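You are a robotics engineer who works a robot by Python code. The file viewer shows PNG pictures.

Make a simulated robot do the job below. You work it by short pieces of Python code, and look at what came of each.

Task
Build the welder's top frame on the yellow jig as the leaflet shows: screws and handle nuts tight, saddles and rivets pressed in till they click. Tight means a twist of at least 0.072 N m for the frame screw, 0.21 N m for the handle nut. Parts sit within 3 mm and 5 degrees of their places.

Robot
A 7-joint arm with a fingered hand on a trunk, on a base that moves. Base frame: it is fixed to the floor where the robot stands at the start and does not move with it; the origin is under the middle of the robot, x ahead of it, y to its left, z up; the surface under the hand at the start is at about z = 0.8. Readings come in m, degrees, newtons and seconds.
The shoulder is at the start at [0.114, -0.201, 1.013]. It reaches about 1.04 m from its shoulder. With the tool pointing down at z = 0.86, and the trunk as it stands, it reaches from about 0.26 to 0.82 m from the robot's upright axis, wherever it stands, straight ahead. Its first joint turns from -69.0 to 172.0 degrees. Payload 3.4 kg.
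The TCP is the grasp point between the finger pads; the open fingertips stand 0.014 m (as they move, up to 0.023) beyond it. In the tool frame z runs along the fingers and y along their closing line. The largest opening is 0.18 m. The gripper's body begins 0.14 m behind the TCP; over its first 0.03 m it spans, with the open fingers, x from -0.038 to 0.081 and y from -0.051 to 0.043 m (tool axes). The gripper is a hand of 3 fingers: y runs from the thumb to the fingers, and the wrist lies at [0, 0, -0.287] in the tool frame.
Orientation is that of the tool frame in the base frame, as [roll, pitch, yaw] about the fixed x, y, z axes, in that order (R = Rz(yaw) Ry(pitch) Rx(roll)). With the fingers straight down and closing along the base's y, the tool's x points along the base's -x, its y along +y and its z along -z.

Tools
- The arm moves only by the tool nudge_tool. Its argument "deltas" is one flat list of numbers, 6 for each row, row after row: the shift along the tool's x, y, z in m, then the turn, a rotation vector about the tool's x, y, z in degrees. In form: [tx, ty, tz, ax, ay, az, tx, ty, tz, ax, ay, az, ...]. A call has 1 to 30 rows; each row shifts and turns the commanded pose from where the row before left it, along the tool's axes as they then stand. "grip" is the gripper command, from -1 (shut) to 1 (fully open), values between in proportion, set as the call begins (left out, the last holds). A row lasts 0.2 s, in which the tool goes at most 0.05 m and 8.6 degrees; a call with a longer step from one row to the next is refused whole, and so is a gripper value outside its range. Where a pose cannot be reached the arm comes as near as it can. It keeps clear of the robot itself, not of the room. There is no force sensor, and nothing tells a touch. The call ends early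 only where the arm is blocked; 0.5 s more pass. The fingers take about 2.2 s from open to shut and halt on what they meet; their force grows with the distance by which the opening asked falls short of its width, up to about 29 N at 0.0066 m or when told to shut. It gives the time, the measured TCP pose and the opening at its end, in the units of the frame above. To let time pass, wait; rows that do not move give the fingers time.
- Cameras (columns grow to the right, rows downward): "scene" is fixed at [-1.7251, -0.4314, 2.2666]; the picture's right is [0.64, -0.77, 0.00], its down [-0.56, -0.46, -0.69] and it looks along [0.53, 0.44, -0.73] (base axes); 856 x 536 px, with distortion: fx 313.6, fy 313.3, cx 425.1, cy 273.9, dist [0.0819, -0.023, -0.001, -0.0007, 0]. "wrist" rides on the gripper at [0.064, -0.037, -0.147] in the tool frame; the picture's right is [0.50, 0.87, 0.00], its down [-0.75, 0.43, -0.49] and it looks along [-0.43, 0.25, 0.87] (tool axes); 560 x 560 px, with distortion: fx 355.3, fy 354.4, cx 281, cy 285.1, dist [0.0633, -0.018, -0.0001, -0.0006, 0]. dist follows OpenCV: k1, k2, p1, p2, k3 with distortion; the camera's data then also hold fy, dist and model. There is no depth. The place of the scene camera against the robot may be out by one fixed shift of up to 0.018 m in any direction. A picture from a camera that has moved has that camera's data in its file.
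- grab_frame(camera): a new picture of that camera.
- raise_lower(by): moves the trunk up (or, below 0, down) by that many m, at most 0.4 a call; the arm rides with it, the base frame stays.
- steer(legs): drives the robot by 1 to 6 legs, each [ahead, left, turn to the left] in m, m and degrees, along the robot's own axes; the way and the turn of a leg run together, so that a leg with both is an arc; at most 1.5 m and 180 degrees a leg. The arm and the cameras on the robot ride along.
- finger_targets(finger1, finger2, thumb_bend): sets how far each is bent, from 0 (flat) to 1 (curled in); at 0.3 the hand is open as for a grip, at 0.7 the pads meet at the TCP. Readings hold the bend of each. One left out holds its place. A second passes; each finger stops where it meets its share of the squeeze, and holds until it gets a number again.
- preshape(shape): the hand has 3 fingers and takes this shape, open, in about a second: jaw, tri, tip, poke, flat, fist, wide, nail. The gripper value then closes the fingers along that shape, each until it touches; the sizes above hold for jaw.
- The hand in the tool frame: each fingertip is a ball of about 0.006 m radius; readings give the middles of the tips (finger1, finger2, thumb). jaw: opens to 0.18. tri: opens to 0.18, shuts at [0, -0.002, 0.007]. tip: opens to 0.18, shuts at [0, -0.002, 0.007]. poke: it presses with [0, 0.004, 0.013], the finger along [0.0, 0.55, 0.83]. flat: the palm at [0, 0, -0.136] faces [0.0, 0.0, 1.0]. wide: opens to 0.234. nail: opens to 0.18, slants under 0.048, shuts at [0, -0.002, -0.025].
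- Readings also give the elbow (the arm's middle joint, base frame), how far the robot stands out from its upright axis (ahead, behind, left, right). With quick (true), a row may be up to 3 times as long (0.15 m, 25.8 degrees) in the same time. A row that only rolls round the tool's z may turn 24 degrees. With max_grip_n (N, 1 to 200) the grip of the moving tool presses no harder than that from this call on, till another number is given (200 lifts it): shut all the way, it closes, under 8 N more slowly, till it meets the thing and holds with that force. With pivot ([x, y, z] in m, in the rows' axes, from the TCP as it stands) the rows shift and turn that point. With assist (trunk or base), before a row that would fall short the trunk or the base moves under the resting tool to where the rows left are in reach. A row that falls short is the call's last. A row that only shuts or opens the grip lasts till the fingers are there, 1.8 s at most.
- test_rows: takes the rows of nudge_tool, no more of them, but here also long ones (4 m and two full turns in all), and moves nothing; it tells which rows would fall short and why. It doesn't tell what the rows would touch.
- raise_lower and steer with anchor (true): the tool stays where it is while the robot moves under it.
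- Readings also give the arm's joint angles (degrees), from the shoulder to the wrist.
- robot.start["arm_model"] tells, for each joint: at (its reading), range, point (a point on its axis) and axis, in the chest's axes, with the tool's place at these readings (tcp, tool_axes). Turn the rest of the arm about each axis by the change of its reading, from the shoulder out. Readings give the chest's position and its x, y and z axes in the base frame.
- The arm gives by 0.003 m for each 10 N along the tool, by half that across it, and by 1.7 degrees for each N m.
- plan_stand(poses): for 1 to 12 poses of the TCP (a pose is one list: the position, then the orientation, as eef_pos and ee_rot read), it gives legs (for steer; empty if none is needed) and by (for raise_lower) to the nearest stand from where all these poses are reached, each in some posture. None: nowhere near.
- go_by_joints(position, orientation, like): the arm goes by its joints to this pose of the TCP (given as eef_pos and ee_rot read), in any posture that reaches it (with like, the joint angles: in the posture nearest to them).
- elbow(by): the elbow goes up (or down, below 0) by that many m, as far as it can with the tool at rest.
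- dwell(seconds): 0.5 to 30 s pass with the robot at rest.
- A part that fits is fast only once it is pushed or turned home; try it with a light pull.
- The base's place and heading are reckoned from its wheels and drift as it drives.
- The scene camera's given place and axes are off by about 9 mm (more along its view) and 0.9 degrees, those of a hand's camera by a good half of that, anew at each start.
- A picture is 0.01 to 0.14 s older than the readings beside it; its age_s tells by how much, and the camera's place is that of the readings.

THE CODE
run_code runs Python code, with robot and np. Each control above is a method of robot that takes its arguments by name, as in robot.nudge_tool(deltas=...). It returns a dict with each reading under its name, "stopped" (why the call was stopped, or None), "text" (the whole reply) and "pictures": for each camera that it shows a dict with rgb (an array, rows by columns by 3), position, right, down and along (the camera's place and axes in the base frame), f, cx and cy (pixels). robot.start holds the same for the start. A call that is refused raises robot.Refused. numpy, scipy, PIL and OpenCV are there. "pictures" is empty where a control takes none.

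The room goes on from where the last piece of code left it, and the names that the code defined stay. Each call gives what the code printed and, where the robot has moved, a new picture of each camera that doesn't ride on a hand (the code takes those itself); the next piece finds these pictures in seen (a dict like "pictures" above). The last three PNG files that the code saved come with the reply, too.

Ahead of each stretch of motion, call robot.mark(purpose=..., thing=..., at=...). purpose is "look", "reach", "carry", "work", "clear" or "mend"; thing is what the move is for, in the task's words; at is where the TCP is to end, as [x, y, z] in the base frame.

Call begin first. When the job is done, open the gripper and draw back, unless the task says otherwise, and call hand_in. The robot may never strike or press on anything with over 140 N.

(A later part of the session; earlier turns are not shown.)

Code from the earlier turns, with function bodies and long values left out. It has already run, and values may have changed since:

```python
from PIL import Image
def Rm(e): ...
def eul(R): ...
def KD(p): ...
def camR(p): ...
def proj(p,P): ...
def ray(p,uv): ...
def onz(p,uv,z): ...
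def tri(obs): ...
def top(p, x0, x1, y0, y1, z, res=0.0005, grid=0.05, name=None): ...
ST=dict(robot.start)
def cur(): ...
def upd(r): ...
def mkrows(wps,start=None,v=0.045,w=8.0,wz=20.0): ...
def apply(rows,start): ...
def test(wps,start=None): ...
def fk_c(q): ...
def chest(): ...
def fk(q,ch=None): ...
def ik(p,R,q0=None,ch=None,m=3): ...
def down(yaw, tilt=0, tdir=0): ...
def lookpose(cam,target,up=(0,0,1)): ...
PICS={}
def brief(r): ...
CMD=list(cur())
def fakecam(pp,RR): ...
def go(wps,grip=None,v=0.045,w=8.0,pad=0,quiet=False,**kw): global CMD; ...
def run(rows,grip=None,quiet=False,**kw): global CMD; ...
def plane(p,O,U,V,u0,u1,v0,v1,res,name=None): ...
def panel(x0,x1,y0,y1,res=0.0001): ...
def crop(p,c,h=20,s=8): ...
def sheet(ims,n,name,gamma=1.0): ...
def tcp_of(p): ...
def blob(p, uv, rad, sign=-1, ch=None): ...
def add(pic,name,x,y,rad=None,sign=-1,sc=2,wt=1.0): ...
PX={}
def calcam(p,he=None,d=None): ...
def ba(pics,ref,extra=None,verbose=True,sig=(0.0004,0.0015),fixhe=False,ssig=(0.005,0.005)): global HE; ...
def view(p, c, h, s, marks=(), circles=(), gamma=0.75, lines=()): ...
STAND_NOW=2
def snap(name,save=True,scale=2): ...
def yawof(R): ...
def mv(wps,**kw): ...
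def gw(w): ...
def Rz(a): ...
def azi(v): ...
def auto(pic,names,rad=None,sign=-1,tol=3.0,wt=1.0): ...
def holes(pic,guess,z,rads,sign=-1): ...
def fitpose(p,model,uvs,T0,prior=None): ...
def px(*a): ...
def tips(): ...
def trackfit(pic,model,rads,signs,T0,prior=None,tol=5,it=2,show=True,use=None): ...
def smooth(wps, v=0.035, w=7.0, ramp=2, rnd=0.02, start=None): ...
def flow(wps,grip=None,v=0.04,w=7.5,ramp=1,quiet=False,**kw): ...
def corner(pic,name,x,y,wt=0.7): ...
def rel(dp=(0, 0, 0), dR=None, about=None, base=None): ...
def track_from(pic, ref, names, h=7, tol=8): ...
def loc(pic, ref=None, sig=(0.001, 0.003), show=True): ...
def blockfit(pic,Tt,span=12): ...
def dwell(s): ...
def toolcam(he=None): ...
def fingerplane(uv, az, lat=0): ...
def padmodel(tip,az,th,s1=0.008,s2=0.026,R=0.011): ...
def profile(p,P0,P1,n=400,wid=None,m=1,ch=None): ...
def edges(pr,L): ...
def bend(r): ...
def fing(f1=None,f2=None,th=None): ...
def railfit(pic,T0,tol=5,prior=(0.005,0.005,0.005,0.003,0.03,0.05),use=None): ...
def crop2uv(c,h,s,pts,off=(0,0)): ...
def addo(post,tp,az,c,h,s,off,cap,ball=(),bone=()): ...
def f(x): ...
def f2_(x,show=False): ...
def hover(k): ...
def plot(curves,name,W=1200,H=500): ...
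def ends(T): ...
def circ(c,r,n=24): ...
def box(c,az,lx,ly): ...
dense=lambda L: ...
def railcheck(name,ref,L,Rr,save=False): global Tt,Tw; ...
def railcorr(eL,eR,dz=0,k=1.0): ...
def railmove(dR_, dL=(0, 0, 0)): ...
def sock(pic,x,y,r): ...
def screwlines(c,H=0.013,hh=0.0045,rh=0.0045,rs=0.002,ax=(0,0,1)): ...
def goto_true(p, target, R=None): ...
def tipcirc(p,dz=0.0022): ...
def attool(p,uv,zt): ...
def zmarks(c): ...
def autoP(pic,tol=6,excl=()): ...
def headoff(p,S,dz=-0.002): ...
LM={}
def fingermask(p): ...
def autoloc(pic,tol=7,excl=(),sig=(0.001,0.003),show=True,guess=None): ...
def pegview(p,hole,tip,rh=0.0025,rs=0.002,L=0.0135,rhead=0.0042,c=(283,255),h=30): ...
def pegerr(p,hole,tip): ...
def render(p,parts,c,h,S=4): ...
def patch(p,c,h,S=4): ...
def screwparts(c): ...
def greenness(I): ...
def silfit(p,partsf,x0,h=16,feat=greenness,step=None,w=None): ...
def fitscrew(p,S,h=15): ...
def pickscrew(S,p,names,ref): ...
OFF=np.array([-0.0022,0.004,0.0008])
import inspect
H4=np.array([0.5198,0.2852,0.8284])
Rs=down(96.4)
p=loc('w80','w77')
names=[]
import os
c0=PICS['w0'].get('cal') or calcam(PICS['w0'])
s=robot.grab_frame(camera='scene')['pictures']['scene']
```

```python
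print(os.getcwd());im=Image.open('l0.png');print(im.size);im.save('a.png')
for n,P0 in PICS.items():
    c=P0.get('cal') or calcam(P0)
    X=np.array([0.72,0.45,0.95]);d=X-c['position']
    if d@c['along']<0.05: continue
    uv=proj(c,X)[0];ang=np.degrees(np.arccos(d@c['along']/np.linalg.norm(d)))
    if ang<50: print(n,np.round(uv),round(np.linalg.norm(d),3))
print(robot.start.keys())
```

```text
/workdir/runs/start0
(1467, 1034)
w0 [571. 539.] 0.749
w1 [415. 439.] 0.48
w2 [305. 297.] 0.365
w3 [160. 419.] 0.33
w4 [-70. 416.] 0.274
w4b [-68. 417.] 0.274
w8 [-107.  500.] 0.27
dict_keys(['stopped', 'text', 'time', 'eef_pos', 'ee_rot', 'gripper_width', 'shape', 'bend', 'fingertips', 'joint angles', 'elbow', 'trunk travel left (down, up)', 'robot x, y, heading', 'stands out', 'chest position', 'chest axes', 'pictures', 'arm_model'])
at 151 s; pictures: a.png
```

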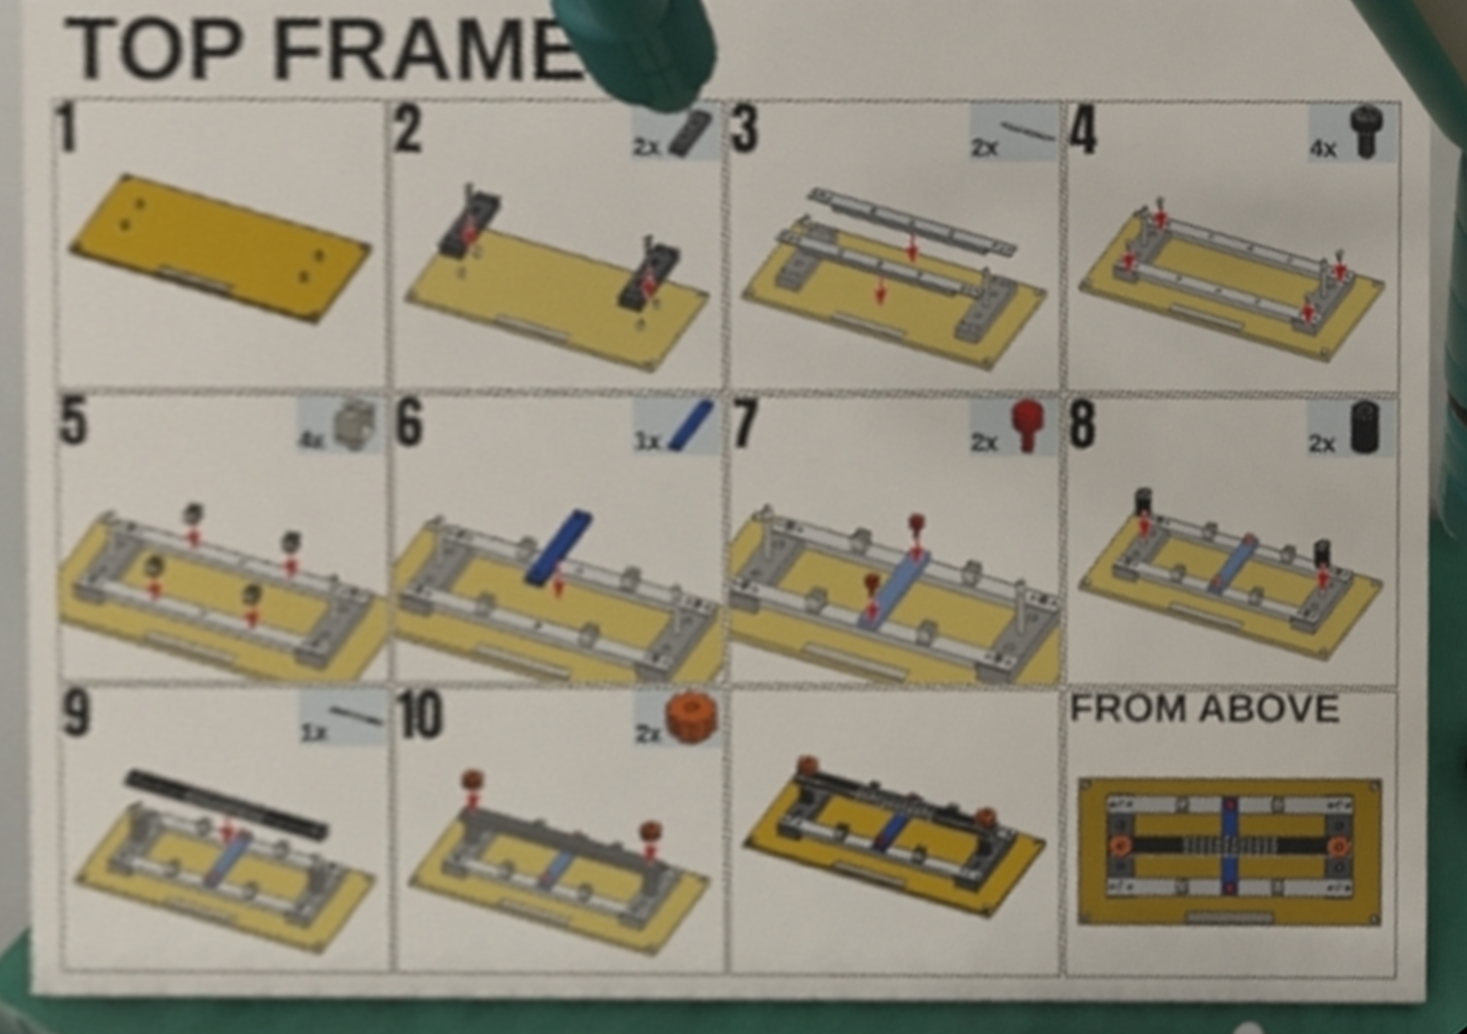

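```python
cv_=lambda x,y:np.array([x/5.5,280+y/5.5])
A=onz(c0,cv_(343,167),0.8)[0];B=onz(c0,cv_(1066,392),0.8)[0];print(A,B,np.linalg.norm(A-B),azi(B-A) if True else 0)
for z in (0.85,0.86,0.865,0.87,0.88):
    print(z,np.round(onz(c0,cv_(252,255),z)[0],4),np.round(onz(c0,cv_(930,757),z)[0],4),np.round(onz(c0,cv_(397,515),z)[0],4),np.round(onz(c0,cv_(758,613),z)[0],4))
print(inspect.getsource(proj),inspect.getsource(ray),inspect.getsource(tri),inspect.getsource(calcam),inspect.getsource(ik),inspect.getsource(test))
print(s.keys());print({k:v for k,v in ST.items() if k!='text'})
```

```text
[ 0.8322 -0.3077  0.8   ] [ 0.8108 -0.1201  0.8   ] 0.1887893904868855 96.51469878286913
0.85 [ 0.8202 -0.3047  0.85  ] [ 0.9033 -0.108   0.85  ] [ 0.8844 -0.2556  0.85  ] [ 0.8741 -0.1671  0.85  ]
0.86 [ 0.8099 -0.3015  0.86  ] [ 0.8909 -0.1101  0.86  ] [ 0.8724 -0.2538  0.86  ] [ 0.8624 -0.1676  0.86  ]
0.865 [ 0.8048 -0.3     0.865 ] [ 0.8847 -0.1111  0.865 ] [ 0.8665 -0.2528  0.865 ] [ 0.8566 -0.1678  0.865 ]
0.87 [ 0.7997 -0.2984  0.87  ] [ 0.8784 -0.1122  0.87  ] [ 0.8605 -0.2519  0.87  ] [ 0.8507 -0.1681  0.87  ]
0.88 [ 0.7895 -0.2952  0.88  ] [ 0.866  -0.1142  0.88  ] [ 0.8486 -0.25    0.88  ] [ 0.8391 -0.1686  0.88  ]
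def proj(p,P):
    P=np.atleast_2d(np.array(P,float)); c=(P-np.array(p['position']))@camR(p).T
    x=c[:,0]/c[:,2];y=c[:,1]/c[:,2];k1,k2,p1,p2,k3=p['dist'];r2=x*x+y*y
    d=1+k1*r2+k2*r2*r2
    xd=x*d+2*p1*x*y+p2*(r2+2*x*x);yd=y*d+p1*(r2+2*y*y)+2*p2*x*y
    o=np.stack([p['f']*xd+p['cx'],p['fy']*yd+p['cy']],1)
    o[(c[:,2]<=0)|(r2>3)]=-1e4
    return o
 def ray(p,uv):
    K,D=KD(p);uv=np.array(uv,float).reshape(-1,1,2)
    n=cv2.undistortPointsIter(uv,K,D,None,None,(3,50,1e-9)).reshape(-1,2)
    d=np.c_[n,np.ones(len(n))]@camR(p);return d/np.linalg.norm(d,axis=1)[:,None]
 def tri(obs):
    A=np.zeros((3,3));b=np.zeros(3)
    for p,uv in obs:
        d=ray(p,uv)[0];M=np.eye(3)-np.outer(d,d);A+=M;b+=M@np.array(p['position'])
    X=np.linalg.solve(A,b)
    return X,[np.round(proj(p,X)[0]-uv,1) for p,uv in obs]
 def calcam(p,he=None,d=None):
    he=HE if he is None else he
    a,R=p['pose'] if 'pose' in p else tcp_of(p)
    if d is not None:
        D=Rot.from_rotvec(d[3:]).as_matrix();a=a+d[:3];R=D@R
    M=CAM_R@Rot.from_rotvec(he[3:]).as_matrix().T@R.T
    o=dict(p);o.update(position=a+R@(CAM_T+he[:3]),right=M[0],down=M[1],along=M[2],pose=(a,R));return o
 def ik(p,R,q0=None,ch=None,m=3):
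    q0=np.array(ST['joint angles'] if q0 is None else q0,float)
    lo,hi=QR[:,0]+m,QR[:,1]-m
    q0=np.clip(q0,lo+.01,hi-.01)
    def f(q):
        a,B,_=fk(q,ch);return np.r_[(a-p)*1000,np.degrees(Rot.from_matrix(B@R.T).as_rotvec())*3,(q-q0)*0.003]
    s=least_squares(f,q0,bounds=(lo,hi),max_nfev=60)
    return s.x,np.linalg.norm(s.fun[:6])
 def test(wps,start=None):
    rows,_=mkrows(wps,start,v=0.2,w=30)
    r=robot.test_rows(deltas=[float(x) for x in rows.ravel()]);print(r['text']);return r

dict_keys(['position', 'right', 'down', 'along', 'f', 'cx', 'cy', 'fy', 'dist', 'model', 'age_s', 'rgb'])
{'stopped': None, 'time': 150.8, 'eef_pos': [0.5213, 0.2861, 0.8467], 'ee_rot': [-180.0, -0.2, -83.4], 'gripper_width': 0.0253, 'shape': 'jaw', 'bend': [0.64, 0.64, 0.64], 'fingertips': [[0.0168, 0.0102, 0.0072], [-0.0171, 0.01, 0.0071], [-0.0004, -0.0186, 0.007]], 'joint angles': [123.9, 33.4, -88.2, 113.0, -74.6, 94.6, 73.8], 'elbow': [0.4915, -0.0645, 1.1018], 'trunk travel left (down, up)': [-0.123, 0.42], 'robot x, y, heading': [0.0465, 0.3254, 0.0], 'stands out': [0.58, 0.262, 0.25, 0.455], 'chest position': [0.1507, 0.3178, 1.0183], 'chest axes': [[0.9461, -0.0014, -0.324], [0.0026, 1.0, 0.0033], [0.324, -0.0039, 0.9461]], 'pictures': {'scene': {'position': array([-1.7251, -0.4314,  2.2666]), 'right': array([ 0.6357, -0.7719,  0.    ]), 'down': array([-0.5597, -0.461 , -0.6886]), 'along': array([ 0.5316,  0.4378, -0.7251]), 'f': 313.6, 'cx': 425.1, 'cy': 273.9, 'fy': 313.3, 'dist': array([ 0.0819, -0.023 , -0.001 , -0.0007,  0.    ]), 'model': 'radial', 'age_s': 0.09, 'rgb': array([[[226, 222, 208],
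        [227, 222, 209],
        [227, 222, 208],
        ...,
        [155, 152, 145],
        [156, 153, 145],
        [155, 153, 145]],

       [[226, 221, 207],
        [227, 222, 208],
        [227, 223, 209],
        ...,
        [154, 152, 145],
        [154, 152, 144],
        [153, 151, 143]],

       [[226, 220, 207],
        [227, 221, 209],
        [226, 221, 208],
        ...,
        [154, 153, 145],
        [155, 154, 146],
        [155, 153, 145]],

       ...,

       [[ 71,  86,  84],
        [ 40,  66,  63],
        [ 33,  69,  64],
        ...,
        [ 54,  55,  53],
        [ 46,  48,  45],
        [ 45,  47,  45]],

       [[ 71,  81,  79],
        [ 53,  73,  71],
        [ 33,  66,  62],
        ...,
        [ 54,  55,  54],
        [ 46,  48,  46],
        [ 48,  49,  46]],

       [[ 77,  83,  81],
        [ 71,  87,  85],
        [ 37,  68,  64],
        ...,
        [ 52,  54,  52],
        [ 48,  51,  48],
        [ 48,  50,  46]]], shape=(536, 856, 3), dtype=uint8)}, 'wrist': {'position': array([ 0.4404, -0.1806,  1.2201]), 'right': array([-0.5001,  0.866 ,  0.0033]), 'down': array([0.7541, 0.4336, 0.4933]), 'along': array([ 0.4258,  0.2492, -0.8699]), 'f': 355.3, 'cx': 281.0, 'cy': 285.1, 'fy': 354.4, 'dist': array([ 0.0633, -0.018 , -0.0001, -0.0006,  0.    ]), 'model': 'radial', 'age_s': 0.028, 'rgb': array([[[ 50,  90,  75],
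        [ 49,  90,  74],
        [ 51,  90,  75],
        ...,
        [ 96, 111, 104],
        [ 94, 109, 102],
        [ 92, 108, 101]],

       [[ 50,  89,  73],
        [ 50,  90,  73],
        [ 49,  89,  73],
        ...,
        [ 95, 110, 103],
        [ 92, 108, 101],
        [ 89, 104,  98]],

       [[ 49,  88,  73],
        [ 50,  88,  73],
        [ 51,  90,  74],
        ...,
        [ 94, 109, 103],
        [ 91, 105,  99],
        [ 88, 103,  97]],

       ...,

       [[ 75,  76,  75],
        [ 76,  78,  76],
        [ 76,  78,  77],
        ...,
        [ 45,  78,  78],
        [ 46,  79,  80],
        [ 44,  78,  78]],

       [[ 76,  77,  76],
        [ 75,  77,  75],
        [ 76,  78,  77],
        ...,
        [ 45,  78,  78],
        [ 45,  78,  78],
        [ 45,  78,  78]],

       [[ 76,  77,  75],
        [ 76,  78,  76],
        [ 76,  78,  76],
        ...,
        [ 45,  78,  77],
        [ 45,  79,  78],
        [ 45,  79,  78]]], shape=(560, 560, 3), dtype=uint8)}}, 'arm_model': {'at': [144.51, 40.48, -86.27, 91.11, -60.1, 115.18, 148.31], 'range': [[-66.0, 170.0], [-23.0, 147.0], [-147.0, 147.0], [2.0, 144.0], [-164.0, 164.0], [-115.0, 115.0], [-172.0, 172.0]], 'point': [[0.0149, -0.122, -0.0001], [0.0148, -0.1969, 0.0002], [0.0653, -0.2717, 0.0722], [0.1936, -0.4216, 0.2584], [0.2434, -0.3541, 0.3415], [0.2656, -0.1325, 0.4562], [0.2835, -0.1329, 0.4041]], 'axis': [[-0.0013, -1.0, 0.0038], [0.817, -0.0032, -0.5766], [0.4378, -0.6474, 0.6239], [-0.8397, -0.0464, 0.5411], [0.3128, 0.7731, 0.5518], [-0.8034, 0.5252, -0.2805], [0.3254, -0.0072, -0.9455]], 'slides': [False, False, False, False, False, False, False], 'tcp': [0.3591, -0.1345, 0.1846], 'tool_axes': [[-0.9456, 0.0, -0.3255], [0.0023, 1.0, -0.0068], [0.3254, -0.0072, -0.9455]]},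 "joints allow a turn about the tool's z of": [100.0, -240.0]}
at 151 s; pictures: none, as the robot has not moved
```

```python
print(onz(c0,cv_(965,685),0.8),onz(c0,cv_(1100,720),0.8))
Bh=np.array([0.8507,-0.1681,0.87]);Yh=np.array([0.8605,-0.2519,0.87])
sc=lambda x,y:np.array([580+x/10-0.45,160+y/10-0.45])
for Hh,uvh,tops in ((Bh,sc(345,362),[sc(437,178),sc(362,320)]),(Yh,sc(467,396),[sc(545,245),sc(476,378)])):
    off=uvh-proj(s,Hh)[0];print('off',off)
    for t in tops:
        zs=np.arange(0.87,1.15,0.001);e=[np.linalg.norm(proj(s,[Hh[0],Hh[1],z])[0]+off-t) for z in zs];print(zs[np.argmin(e)],min(e))
for uv in [(712,650),(706,705),(690,730),(345,575)]:
    for Hh in (Bh,Yh):
        zs=np.arange(0.87,1.15,0.001);e=[np.linalg.norm(proj(c0,[Hh[0],Hh[1],z])[0]-cv_(*uv)) for z in zs];print(uv,zs[np.argmin(e)],round(min(e),1))
view(c0,(110,440),120,4.5,gamma=0.7,marks=[Bh+[0,0,z] for z in np.arange(0,0.2,0.02)]+[Yh+[0,0,z] for z in np.arange(0,0.2,0.02)]).save('a.png')
```

```text
[[ 0.931  -0.1004  0.8   ]] [[ 0.925  -0.0586  0.8   ]]
off [ 3.8796 -0.4734]
1.024 0.20625497568813725
0.905 0.3999517083383676
off [ 4.0078 -0.2332]
0.9950000000000001 0.44577168498340003
0.885 0.09374554619760977
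(712, 650) 0.885 4.7
(712, 650) 0.87 62.3
(706, 705) 0.899 1.4
(706, 705) 0.87 65.9
(690, 730) 0.907 2.1
(690, 730) 0.87 66.1
(345, 575) 0.909 70.8
(345, 575) 0.89 1.2
at 151 s; pictures: a.png
```

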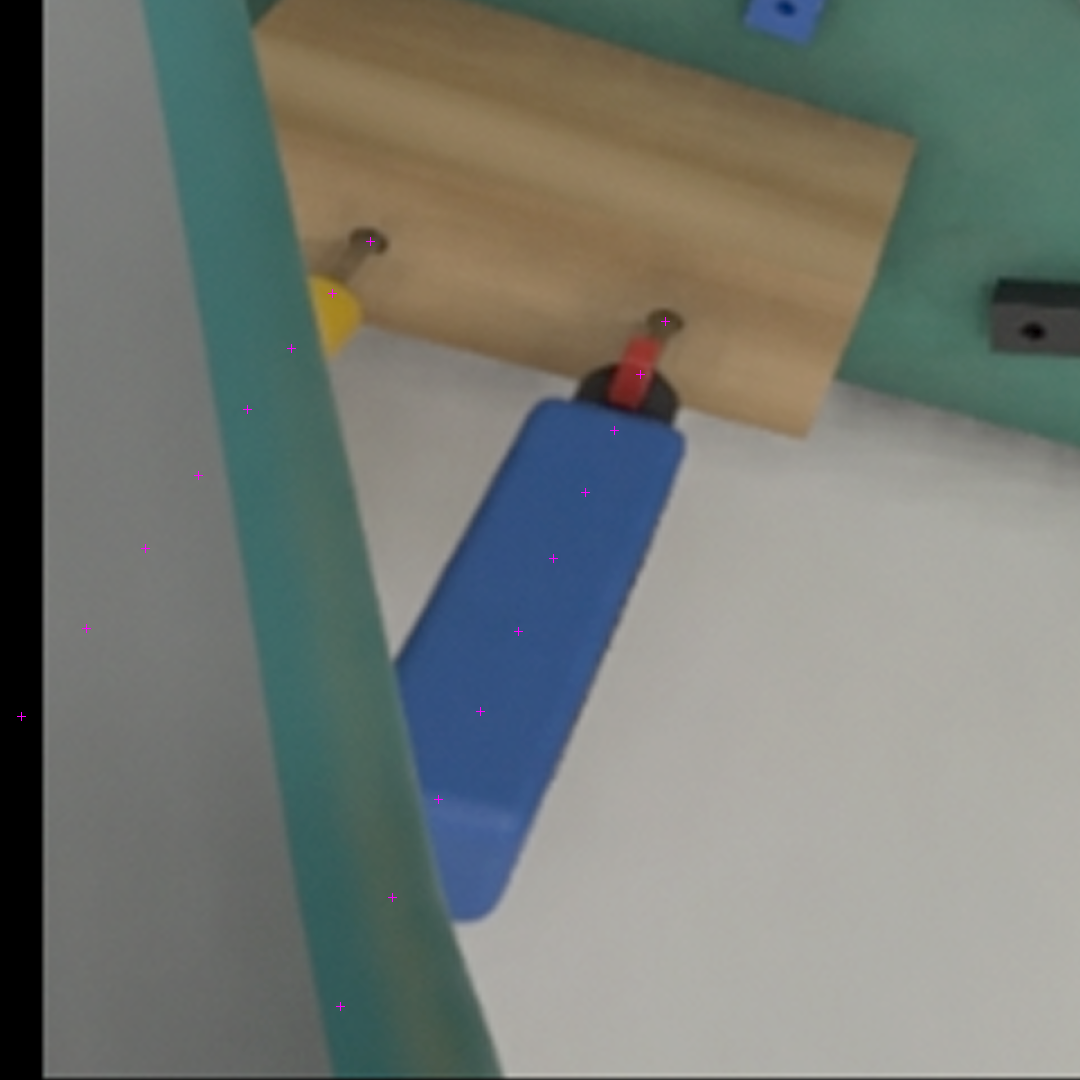

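```python
def pose6(p,R): return [float(x) for x in p]+[float(x) for x in eul(R)]
for yaw in (6.4,96.4,186.4,-83.6):
    R=down(yaw)
    ps=[pose6([0.851,-0.168,z],R) for z in (0.95,1.08)]+[pose6(PX[k]+[0,0,0.15],R) for k in ('hRF','hRN','hLN','hLF')]
    try:
        r=robot.plan_stand(poses=ps);print(yaw,r['text'])
    except Exception as e: print(yaw,e)
Image.fromarray(s['rgb'][130:330,440:680]).resize((1200,1000),Image.BICUBIC).save('b.png')
```

```text
6.4 legs: [[0.15, -0.225, 0.0]]
by: 0.0
96.4 legs: [[0.15, -0.225, 0.0]]
by: 0.0
186.4 legs: [[0.15, -0.225, 0.0]]
by: 0.0
-83.6 legs: [[0.15, -0.225, 0.0]]
by: 0.1
at 151 s; pictures: scene, b.png
```

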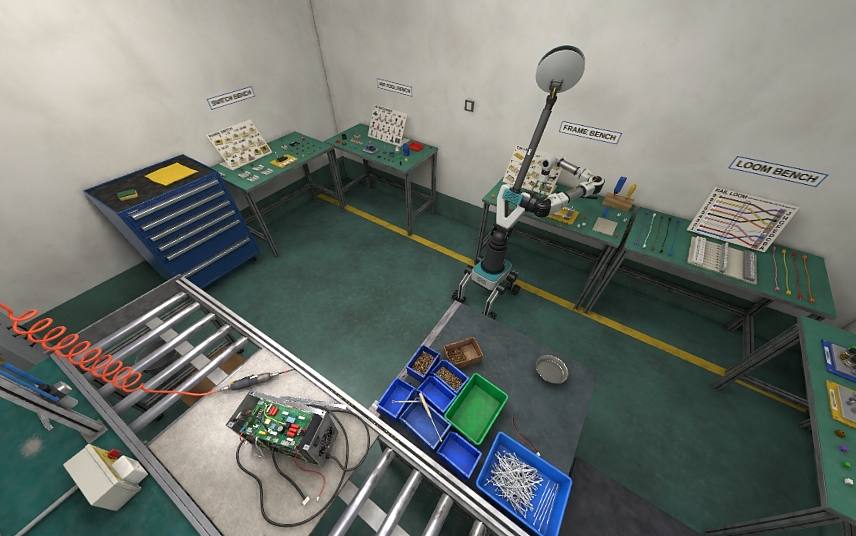

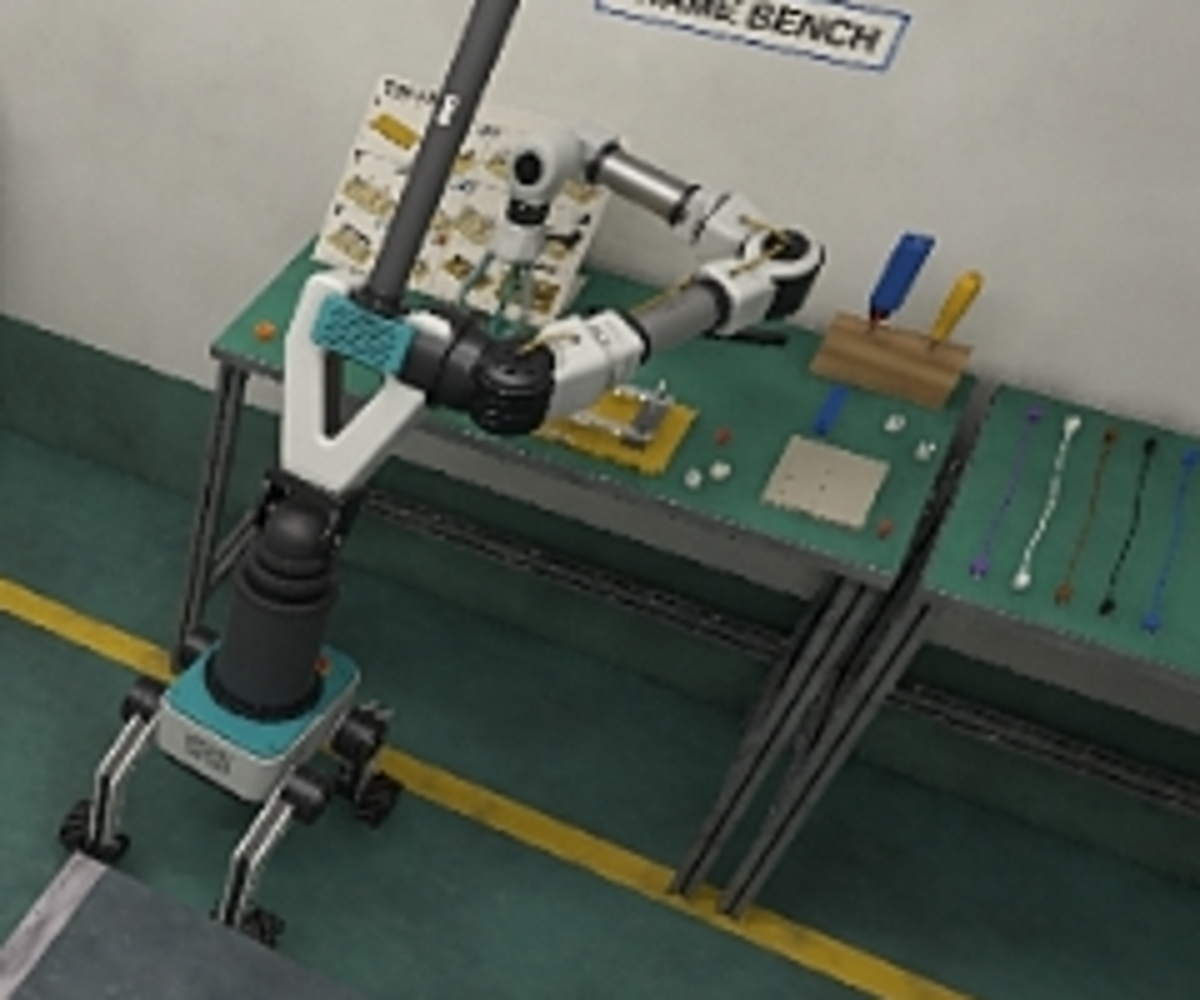

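```python
c_,C_=chest();b0=np.array([0.0465,0.3254,0])
q_now=np.array(ST['joint angles'])
tg={'drvHi':([0.851,-0.168,1.08],96),'drvLo':([0.851,-0.168,0.95],96),'RF':(PX['hRF']+[0,0,0.16],96),'RN':(PX['hRN']+[0,0,0.16],96),'LN':(PX['hLN']+[0,0,0.16],96),'LF':(PX['hLF']+[0,0,0.16],96),
 'sad1':([0.415,-0.097,0.82],96),'sad3':([0.735,-0.27,0.82],96),'v2':([0.474,-0.345,0.82],96),'hand':([0.80,0.07,0.82],96),'sp2':([0.482,0.4875,0.83],96),'nut2':([0.35,0.585,0.82],96),'Nf':(PX['Nf'],96)}
for bx,by,dz in ((0.12,0.12,0),(0.15,0.12,0),(0.17,0.12,0),(0.15,0.05,0),(0.15,0.17,0),(0.12,0.12,0.1)):
    ch=(c_-b0+[bx,by,dz],C_);print('stand',bx,by,dz)
    for k,(P_,yw) in tg.items():
        q,e=ik(np.array(P_,float),down(yw),q_now,ch);_,_,pts=fk(q,ch)
        print('   ',k,np.round(q).astype(int),round(e,1),'elbow',np.round(pts[3],2))
```

```text
stand 0.12 0.12 0
    drvHi [ 146   26 -120   33  -62  112   -2] 0.0 elbow [ 0.53 -0.23  1.22]
    drvLo [130  38 -94  55 -82 107  11] 0.0 elbow [ 0.54 -0.3   1.13]
    RF [135  42 -79 112 -60 107  70] 0.0 elbow [ 0.51 -0.32  1.15]
    RN [140  46 -76 127 -50 104  83] 0.0 elbow [ 0.48 -0.34  1.17]
    LN [144   0 -79 101 -53  93  99] 0.0 elbow [ 0.55 -0.06  1.24]
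    LF [138   1 -81  89 -60  99  86] 0.0 elbow [ 0.57 -0.06  1.21]
    sad1 [ 88  65 -48 141 -70 112  72] 27.8 elbow [ 0.42 -0.42  0.97]
    sad3 [121  66 -94  86 -85  98  14] 0.0 elbow [ 0.42 -0.42  1.05]
    v2 [124 107 -86 121 -84 108   8] 0.0 elbow [ 0.16 -0.46  0.99]
    hand [119  25 -93  74 -81  94  43] 0.0 elbow [ 0.59 -0.22  1.08]
    sp2 [131 -20 -95  78 -66  74  89] 32.4 elbow [0.56 0.08 1.14]
    nut2 [130 -20 -94  90 -66  51  99] 106.3 elbow [0.57 0.08 1.14]
    Nf [124  31 -85 136 -71  89 100] 0.0 elbow [ 0.57 -0.25  1.11]
stand 0.15 0.12 0
    drvHi [ 148   32 -115   45  -65  112    4] 0.0 elbow [ 0.54 -0.26  1.22]
    drvLo [130  43 -92  63 -81 108  15] 0.0 elbow [ 0.55 -0.32  1.12]
    RF [136  43 -78 116 -57 107  74] 0.0 elbow [ 0.53 -0.32  1.16]
    RN [142  46 -74 130 -46 102  87] 0.0 elbow [ 0.51 -0.34  1.18]
    LN [146  -1 -78 104 -51  91 103] 0.0 elbow [ 0.57 -0.05  1.25]
    LF [140   1 -81  92 -58  97  90] 0.0 elbow [ 0.6  -0.06  1.22]
    sad1 [ 87  66 -49 141 -66 112  72] 44.9 elbow [ 0.44 -0.43  0.97]
    sad3 [122  70 -93  92 -85  99  16] 0.0 elbow [ 0.42 -0.44  1.05]
    v2 [125 112 -85 124 -84 110   7] 0.0 elbow [ 0.16 -0.45  0.98]
    hand [120  28 -93  81 -81  94  47] 0.0 elbow [ 0.62 -0.24  1.08]
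    sp2 [133 -20 -95  82 -64  71  92] 35.9 elbow [0.59 0.08 1.16]
    nut2 [131 -20 -95  93 -64  47 101] 113.7 elbow [0.59 0.08 1.15]
    Nf [117  26 -76 140 -72  95 109] 0.0 elbow [ 0.62 -0.23  1.07]
stand 0.17 0.12 0
    drvHi [ 150   35 -113   51  -65  112    8] 0.0 elbow [ 0.55 -0.28  1.22]
    drvLo [130  46 -91  69 -81 109  18] 0.0 elbow [ 0.56 -0.34  1.12]
    RF [137  43 -78 119 -55 106  77] 0.0 elbow [ 0.55 -0.33  1.16]
    RN [143  45 -74 132 -44 101  89] 0.0 elbow [ 0.52 -0.34  1.19]
    LN [147  -2 -77 105 -50  90 105] 0.0 elbow [ 0.58 -0.04  1.26]
    LF [141   0 -80  95 -57  96  93] 0.0 elbow [ 0.61 -0.06  1.22]
    sad1 [ 86  67 -48 141 -64 112  72] 56.7 elbow [ 0.46 -0.43  0.96]
    sad3 [122  73 -92  96 -85 100  18] 0.0 elbow [ 0.43 -0.44  1.05]
    v2 [126 115 -85 126 -83 111   6] 0.0 elbow [ 0.16 -0.45  0.98]
    hand [120  29 -92  86 -81  94  50] 0.0 elbow [ 0.63 -0.24  1.08]
    sp2 [135 -20 -95  84 -62  68  94] 38.7 elbow [0.6  0.08 1.17]
    nut2 [133 -20 -95  95 -63  45 102] 119.1 elbow [0.61 0.08 1.15]
    Nf [101  15 -62 141 -74 112 121] 2.0 elbow [ 0.66 -0.16  0.98]
stand 0.15 0.05 0
    drvHi [ 146   28 -109   47  -65  112   12] 0.0 elbow [ 0.56 -0.31  1.22]
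    drvLo [129  37 -91  65 -80 107  23] 0.0 elbow [ 0.57 -0.36  1.13]
    RF [137  32 -80 112 -58 103  80] 0.0 elbow [ 0.57 -0.33  1.18]
    RN [143  33 -76 126 -48  97  93] 0.0 elbow [ 0.55 -0.34  1.21]
    LN [146 -11 -78  92 -54  92 101] 0.0 elbow [ 0.56 -0.05  1.24]
    LF [140  -9 -81  80 -60  98  88] 0.0 elbow [ 0.58 -0.06  1.21]
    sad1 [ 97  41 -61 141 -67 112  98] 38.9 elbow [ 0.57 -0.39  0.97]
    sad3 [121  64 -92  97 -84  98  27] 0.0 elbow [ 0.46 -0.49  1.05]
    v2 [126 106 -87 133 -80 108  22] 0.0 elbow [ 0.19 -0.53  0.99]
    hand [119  18 -93  76 -80  93  51] 0.0 elbow [ 0.64 -0.25  1.08]
    sp2 [130 -20 -94  80 -66  62  91] 72.4 elbow [0.6  0.01 1.14]
    nut2 [120 -20 -93  90 -73  44 100] 153.2 elbow [0.61 0.01 1.08]
    Nf [129  15 -87 132 -70  83 109] 0.0 elbow [ 0.62 -0.23  1.15]
stand 0.15 0.17 0
    drvHi [ 150   34 -119   42  -64  112   -2] 0.0 elbow [ 0.53 -0.23  1.22]
    drvLo [131  46 -93  61 -83 109   9] 0.0 elbow [ 0.54 -0.29  1.12]
    RF [135  51 -77 118 -58 110  69] 0.0 elbow [ 0.5  -0.31  1.14]
    RN [141  55 -73 132 -46 107  80] 0.0 elbow [ 0.47 -0.33  1.15]
    LN [146   7 -77 111 -50  91 103] 0.0 elbow [ 0.57 -0.05  1.25]
    LF [139   8 -80 100 -57  97  90] 0.0 elbow [ 0.6  -0.06  1.21]
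    sad1 [ 167   90 -131  141  -66  104   48] 38.3 elbow [ 0.3  -0.42  1.02]
    sad3 [122  73 -93  88 -86 100   9] 0.0 elbow [ 0.41 -0.39  1.04]
    v2 [123 114 -84 117 -86 110  -3] 0.0 elbow [ 0.14 -0.4   0.98]
    hand [120  34 -93  84 -81  94  44] 0.0 elbow [ 0.6  -0.22  1.08]
    sp2 [135 -20 -95  83 -63  77  94] 10.7 elbow [0.58 0.13 1.17]
    nut2 [139 -20 -96  95 -59  50 102] 86.9 elbow [0.57 0.13 1.19]
    Nf [100  29 -61 141 -72 112 108] 11.3 elbow [ 0.62 -0.2   0.98]
stand 0.12 0.12 0.1
    drvHi [132  37 -94  51 -82 110   9] 0.0 elbow [ 0.54 -0.29  1.24]
    drvLo [122  43 -95  63 -83  98  14] 0.0 elbow [ 0.53 -0.32  1.18]
    RF [127  45 -84 121 -69  99  72] 0.0 elbow [ 0.51 -0.34  1.21]
    RN [130  48 -80 137 -61  96  86] 0.0 elbow [ 0.5  -0.35  1.22]
    LN [135  -1 -84 110 -63  86 105] 0.0 elbow [ 0.58 -0.04  1.29]
    LF [130   1 -86  97 -68  91  90] 0.0 elbow [ 0.6  -0.06  1.26]
    sad1 [ 57  63 -37 141 -89 112  63] 34.6 elbow [ 0.38 -0.42  0.98]
    sad3 [114  67 -98  88 -88  87  15] 0.0 elbow [ 0.42 -0.43  1.12]
    v2 [114 110 -95 123 -91  91   7] 0.0 elbow [ 0.14 -0.46  1.1 ]
    hand [112  26 -97  76 -86  86  44] 0.0 elbow [ 0.6  -0.22  1.13]
    sp2 [109 -20 -90  79 -89  80  93] 35.0 elbow [0.59 0.08 1.11]
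    nut2 [  94  -20  -88   90 -101   67  102] 107.6 elbow [0.58 0.08 1.02]
    Nf [114  29 -94 139 -88  85 103] 0.0 elbow [ 0.59 -0.24  1.14]
at 151 s; pictures: none, as the robot has not moved
```

```python
Rd=down(6.5)
a0=CMD[0]+OFF
wps=[(a0+[0,0,0.03],Rs,0.02),(a0+[0.015,-0.02,0.10],down(85)),(np.array([0.605,0.085,1.07]),Rd)]
test([(w[0]-OFF,w[1]) for w in wps])
q,e=ik(np.array([0.605,0.085,1.07]),Rd);print(q,e)
for bx,by in ((0.14,0.13),(0.16,0.13)):
  ch=(c_-b0+[bx,by,0],C_)
  for z in (1.07,1.05,0.98,0.94):
    q2,e=ik(np.array([0.851,-0.168,z]),Rd,q,ch);print(bx,z,np.round(q2),round(e,2))
for k,P_ in (('nut2',[0.35,0.585,0.82]),('sp2',[0.482,0.4875,0.83]),('sad3',[0.735,-0.27,0.82]),('sad4',[0.695,-0.32,0.82]),('sad1',[0.415,-0.097,0.82])):
    q2,e=ik(np.array(P_),down(96));print(k,np.round(q2),round(e,2))
```

```text
every row is in reach
fingertips at the last pose, as now bent (base frame): [[0.587, 0.094, 1.063], [0.621, 0.097, 1.063], [0.607, 0.067, 1.064]]
[ 154.0268   47.0904 -105.3629   82.8168  -61.5344  112.      120.5065] 0.00023520758300977788
0.14 1.07 [ 146.   32. -113.   43.  -67.  112.   92.] 0.0
0.14 1.05 [ 145.   34. -111.   47.  -68.  110.   94.] 0.0
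0.14 0.98 [ 141.   39. -111.   57.  -69.  104.   99.] 0.0
0.14 0.94 [ 139.   42. -111.   62.  -70.  100.  101.] 0.0
0.16 1.07 [ 148.   35. -112.   50.  -67.  112.   96.] 0.0
0.16 1.05 [ 146.   37. -110.   53.  -68.  110.   98.] 0.0
0.16 0.98 [ 142.   42. -111.   63.  -69.  104.  102.] 0.0
0.16 0.94 [ 140.   44. -111.   67.  -70.  100.  104.] 0.0
nut2 [130. -17. -90.  94. -70.  82. 103.] 0.0
sp2 [124.   3. -90.  96. -75.  89.  87.] 0.0
sad3 [122.  58. -98.  39. -88.  97. -25.] 0.0
sad4 [123.  63. -99.  40. -89.  98. -30.] 0.0
sad1 [124. 102. -87. 124. -82. 107.  17.] 0.0
at 151 s; pictures: scene
```

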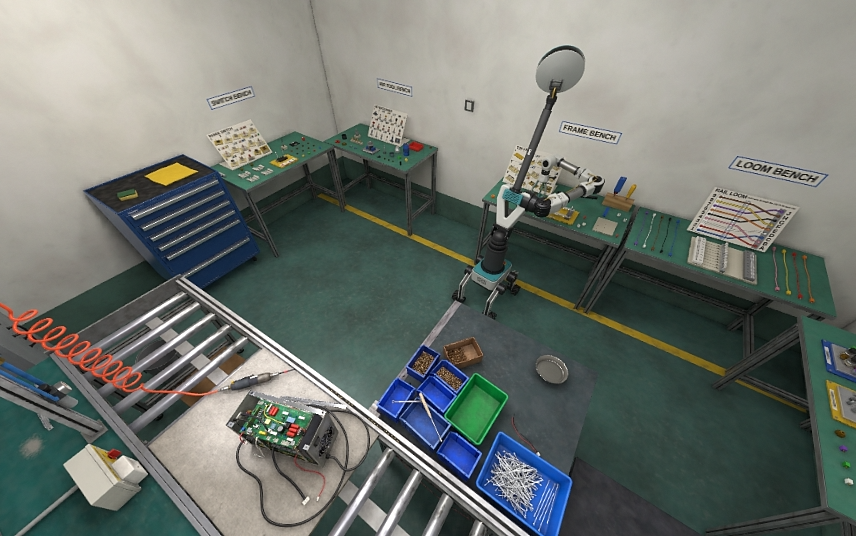

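```python
robot.mark(purpose='reach',thing='screwdriver',at=[0.70,-0.11,1.06])
wps=[(a0+[0,0,0.03],Rs,0.02),(a0+[0.015,-0.02,0.10],down(85)),(np.array([0.605,0.085,1.06]),Rd)]
flow(wps,grip=gw(0.066),v=0.048,w=8.2)
p=snap('w81')
r=upd(robot.steer(legs=[[0.10,-0.195,0]]));print(r['text'])
STAND_NOW='C' if isinstance(STAND_NOW,str) else STAND_NOW+1
print(STAND_NOW)
CMD=list(cur())
p=snap('w82')
```

```text
t 154.2 pos [0.6031, 0.0844, 1.0605] rot [-180.0, 0.0, -173.7] w 0.0656 q [149.8, 47.8, -98.3, 84.5, -64.2, 114.4, 123.7] stop None
   meas-cmd mm [-4.1  3.4  1.3] deg [-0.  -0.  -0.2]
w81 pose [0.6041 0.085  1.061 ] yaw 6.31 tilt [ 0.07 -0.23] | meas-cmd [-3.1  4.   1.8] [-0.23 -0.07 -0.19]
time: 156.4
eef_pos: [0.703, -0.1111, 1.0605]
ee_rot: [-179.9, -0.1, -173.7]
gripper_width: 0.0656
shape: jaw
bend: [0.55, 0.55, 0.55]
fingertips: [[0.0338, 0.0184, 0.006], [-0.0333, 0.0185, 0.0072], [0.0, -0.039, 0.0075]]
joint angles: [149.7, 47.7, -98.4, 84.4, -64.2, 114.4, 123.8]
elbow: [0.479, -0.3393, 1.1943]
trunk travel left (down, up): [-0.123, 0.419]
robot x, y, heading: [0.1468, 0.1266, -0.2]
stands out: [0.655, 0.282, 0.267, 0.546]
chest position: [0.248, 0.1223, 1.0171]
chest axes: [[0.9457, -0.0013, -0.3249], [0.0029, 1.0, 0.0047], [0.3249, -0.0054, 0.9457]]
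3
w82 pose [ 0.7026 -0.1104  1.0606] yaw 6.22 tilt [-0.14 -0.37] | meas-cmd [-0.4  0.7  0.1] [-0.26  0.05 -0.08]
at 156 s; pictures: scene, w81.png, w82.png
```

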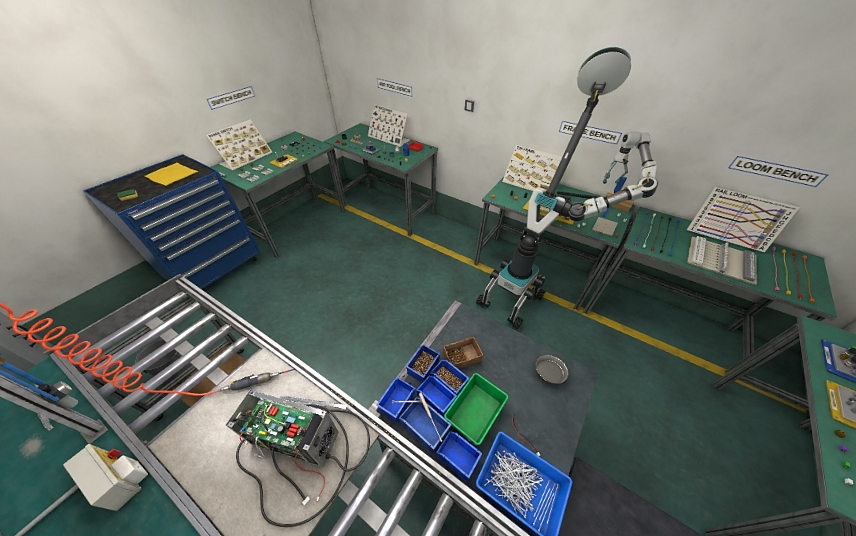

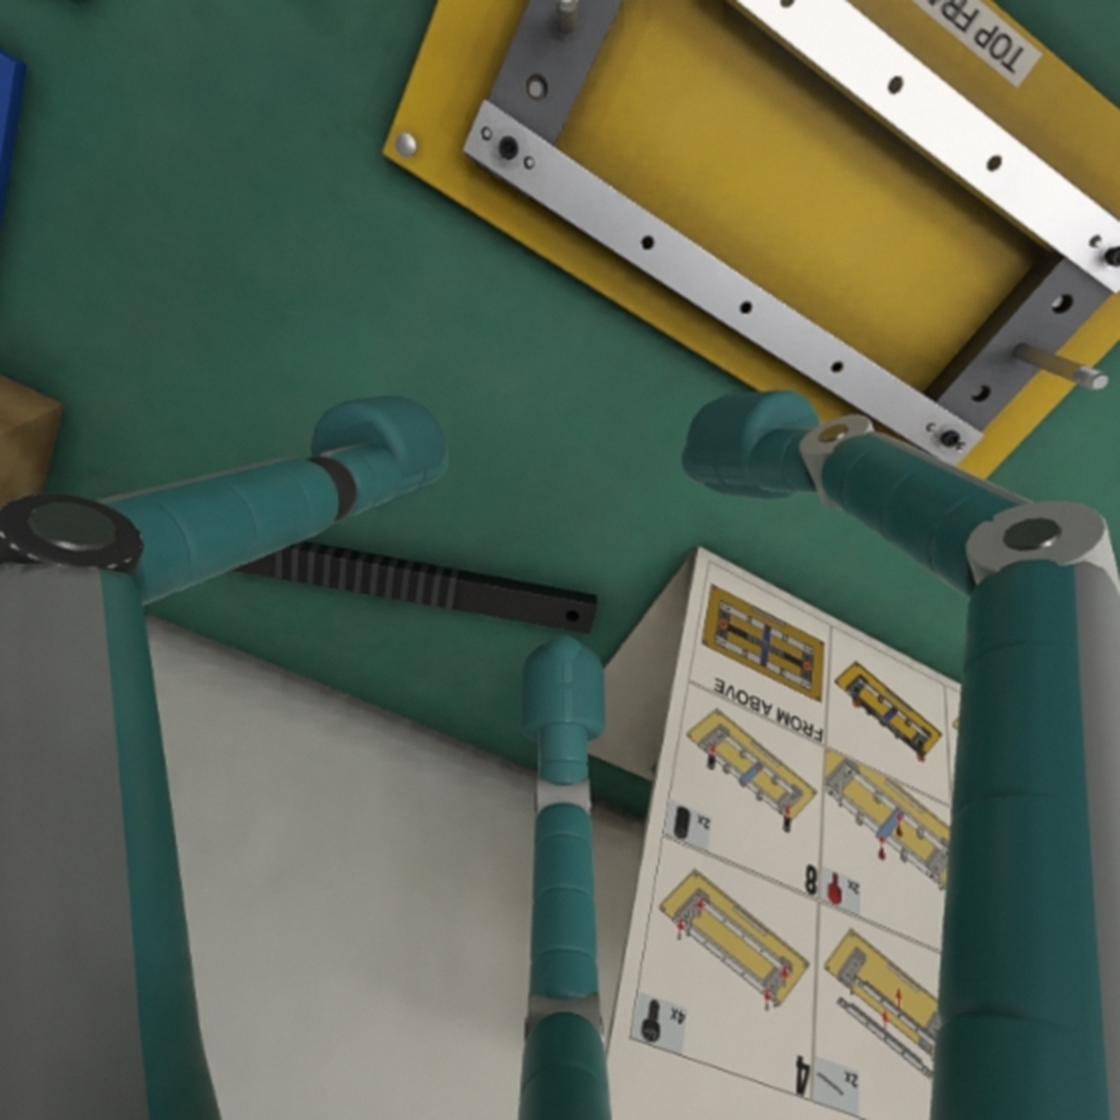

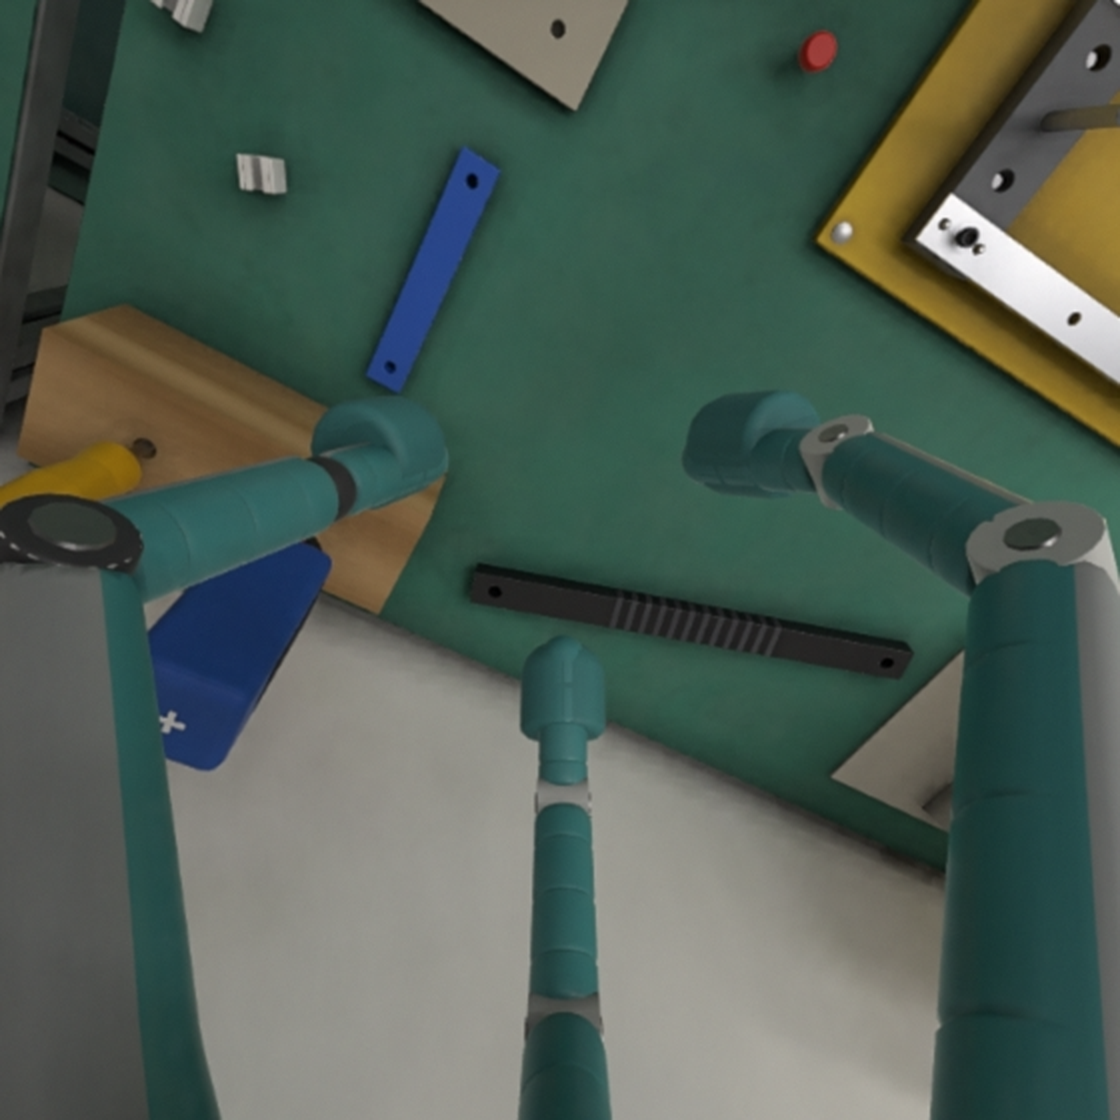

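```python
p81=autoloc('w81',excl=('Fb','Fh','Nb','Nh'))
p82=autoloc('w82',tol=9,excl=('Fb','Fh','Nb','Nh'),sig=(0.005,0.005))
print(LM.keys())
view(p82,(110,330),70,7,gamma=0.55,marks=[Bh+[0,0,z] for z in (0,0.04,0.14,0.15,0.16)]).save('a.png')
view(p82,(280,280),280,2,marks=[PX[k] for k in ('P10','v1','C3','RHF','RHN','Ff','hd1','hRF','Rstud')]+[Yh,Bh,A,B]).save('b.png')
```

```text
loc w81 8 feat, med 0.33 corr [ 0.29  1.01  0.05 -0.1  -0.08  0.  ] true-cmd [-2.8  5.   1.9] [('C3', 1.0)]
    ['Fd', 'Fe', 'Ff', 'Nd', 'Ne', 'LHF', 'LHN', 'C3']
  loc w82 5 feat, med 0.49 corr [ 1.01 -1.2  -1.09  0.25 -0.16  0.1 ] true-cmd [ 0.6 -0.5 -1. ] []
    ['Ff', 'RHF', 'RHN', 'C3', 'P10']
dict_keys(['Fd', 'Fe', 'Ff', 'Nd', 'Ne', 'Nf', 'LHF', 'LHN', 'RHF', 'RHN', 'C1', 'C2', 'C3', 'C4', 'P1', 'P2', 'P3', 'P4', 'P5', 'P6', 'P7', 'P8', 'P9', 'P10', 'sp1', 'sp2', 'nut1'])
at 156 s; pictures: a.png, b.png
```

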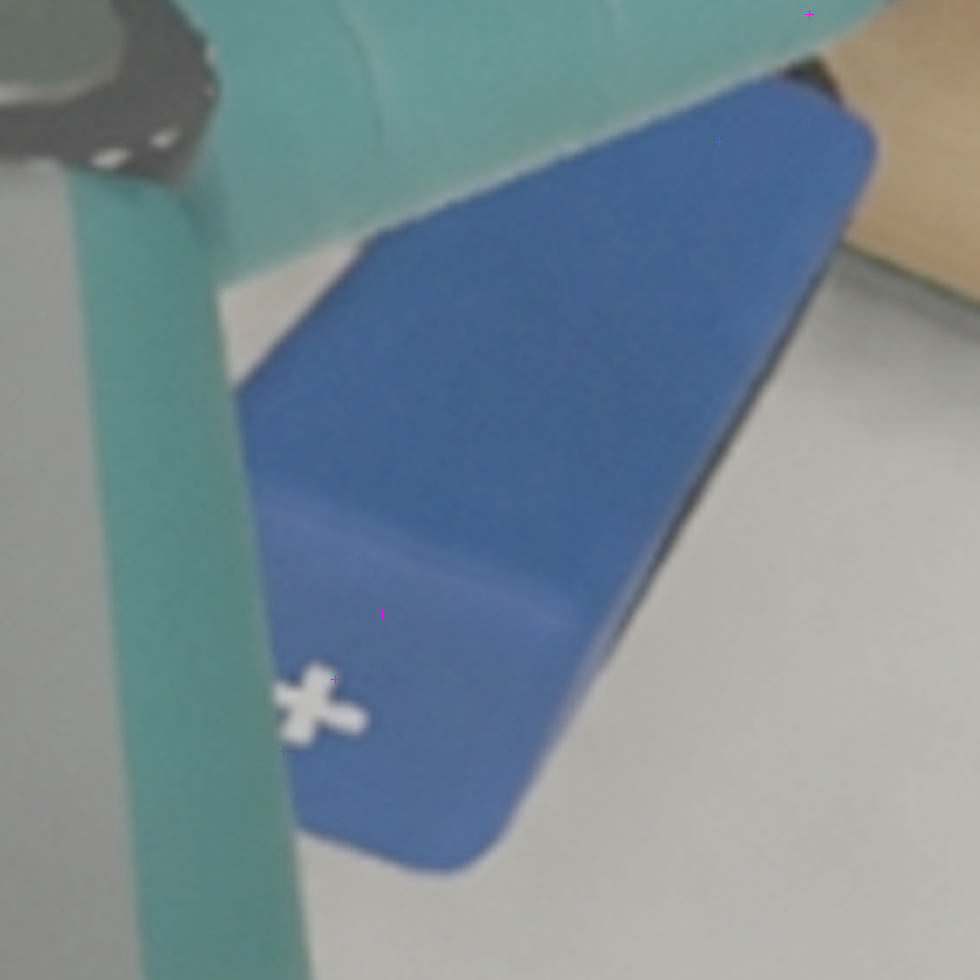

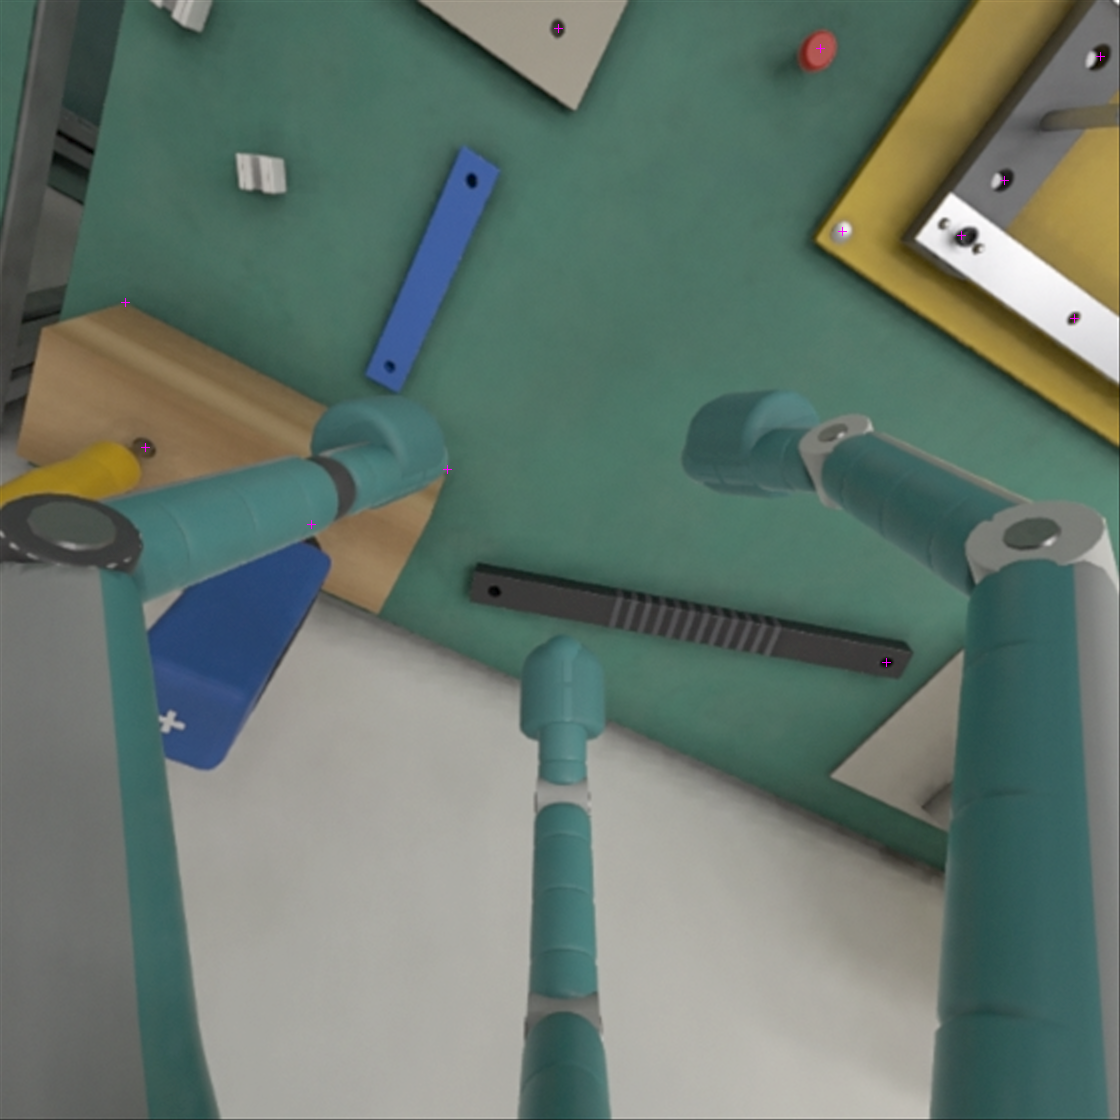

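```python
OFF=np.zeros(3)
robot.mark(purpose='reach',thing='screwdriver',at=[0.851,-0.168,1.055])
flow([(np.array([0.851,-0.168,1.058]),Rd)],grip=gw(0.072),v=0.045)
p=snap('w83')
```

```text
t 158.4 pos [0.8509, -0.1683, 1.0596] rot [-179.8, 0.0, -173.7] w 0.072 q [144.7, 34.8, -105.5, 48.1, -72.2, 113.5, 96.5] stop None
   meas-cmd mm [-0.1 -0.3  1.6] deg [-0.2  -0.02 -0.2 ]
w83 pose [ 0.8516 -0.1666  1.0584] yaw 6.40 tilt [-0.06 -0.35] | meas-cmd [0.6 1.4 0.4] [-0.35  0.06 -0.1 ]
at 158 s; pictures: scene, w83.png
```

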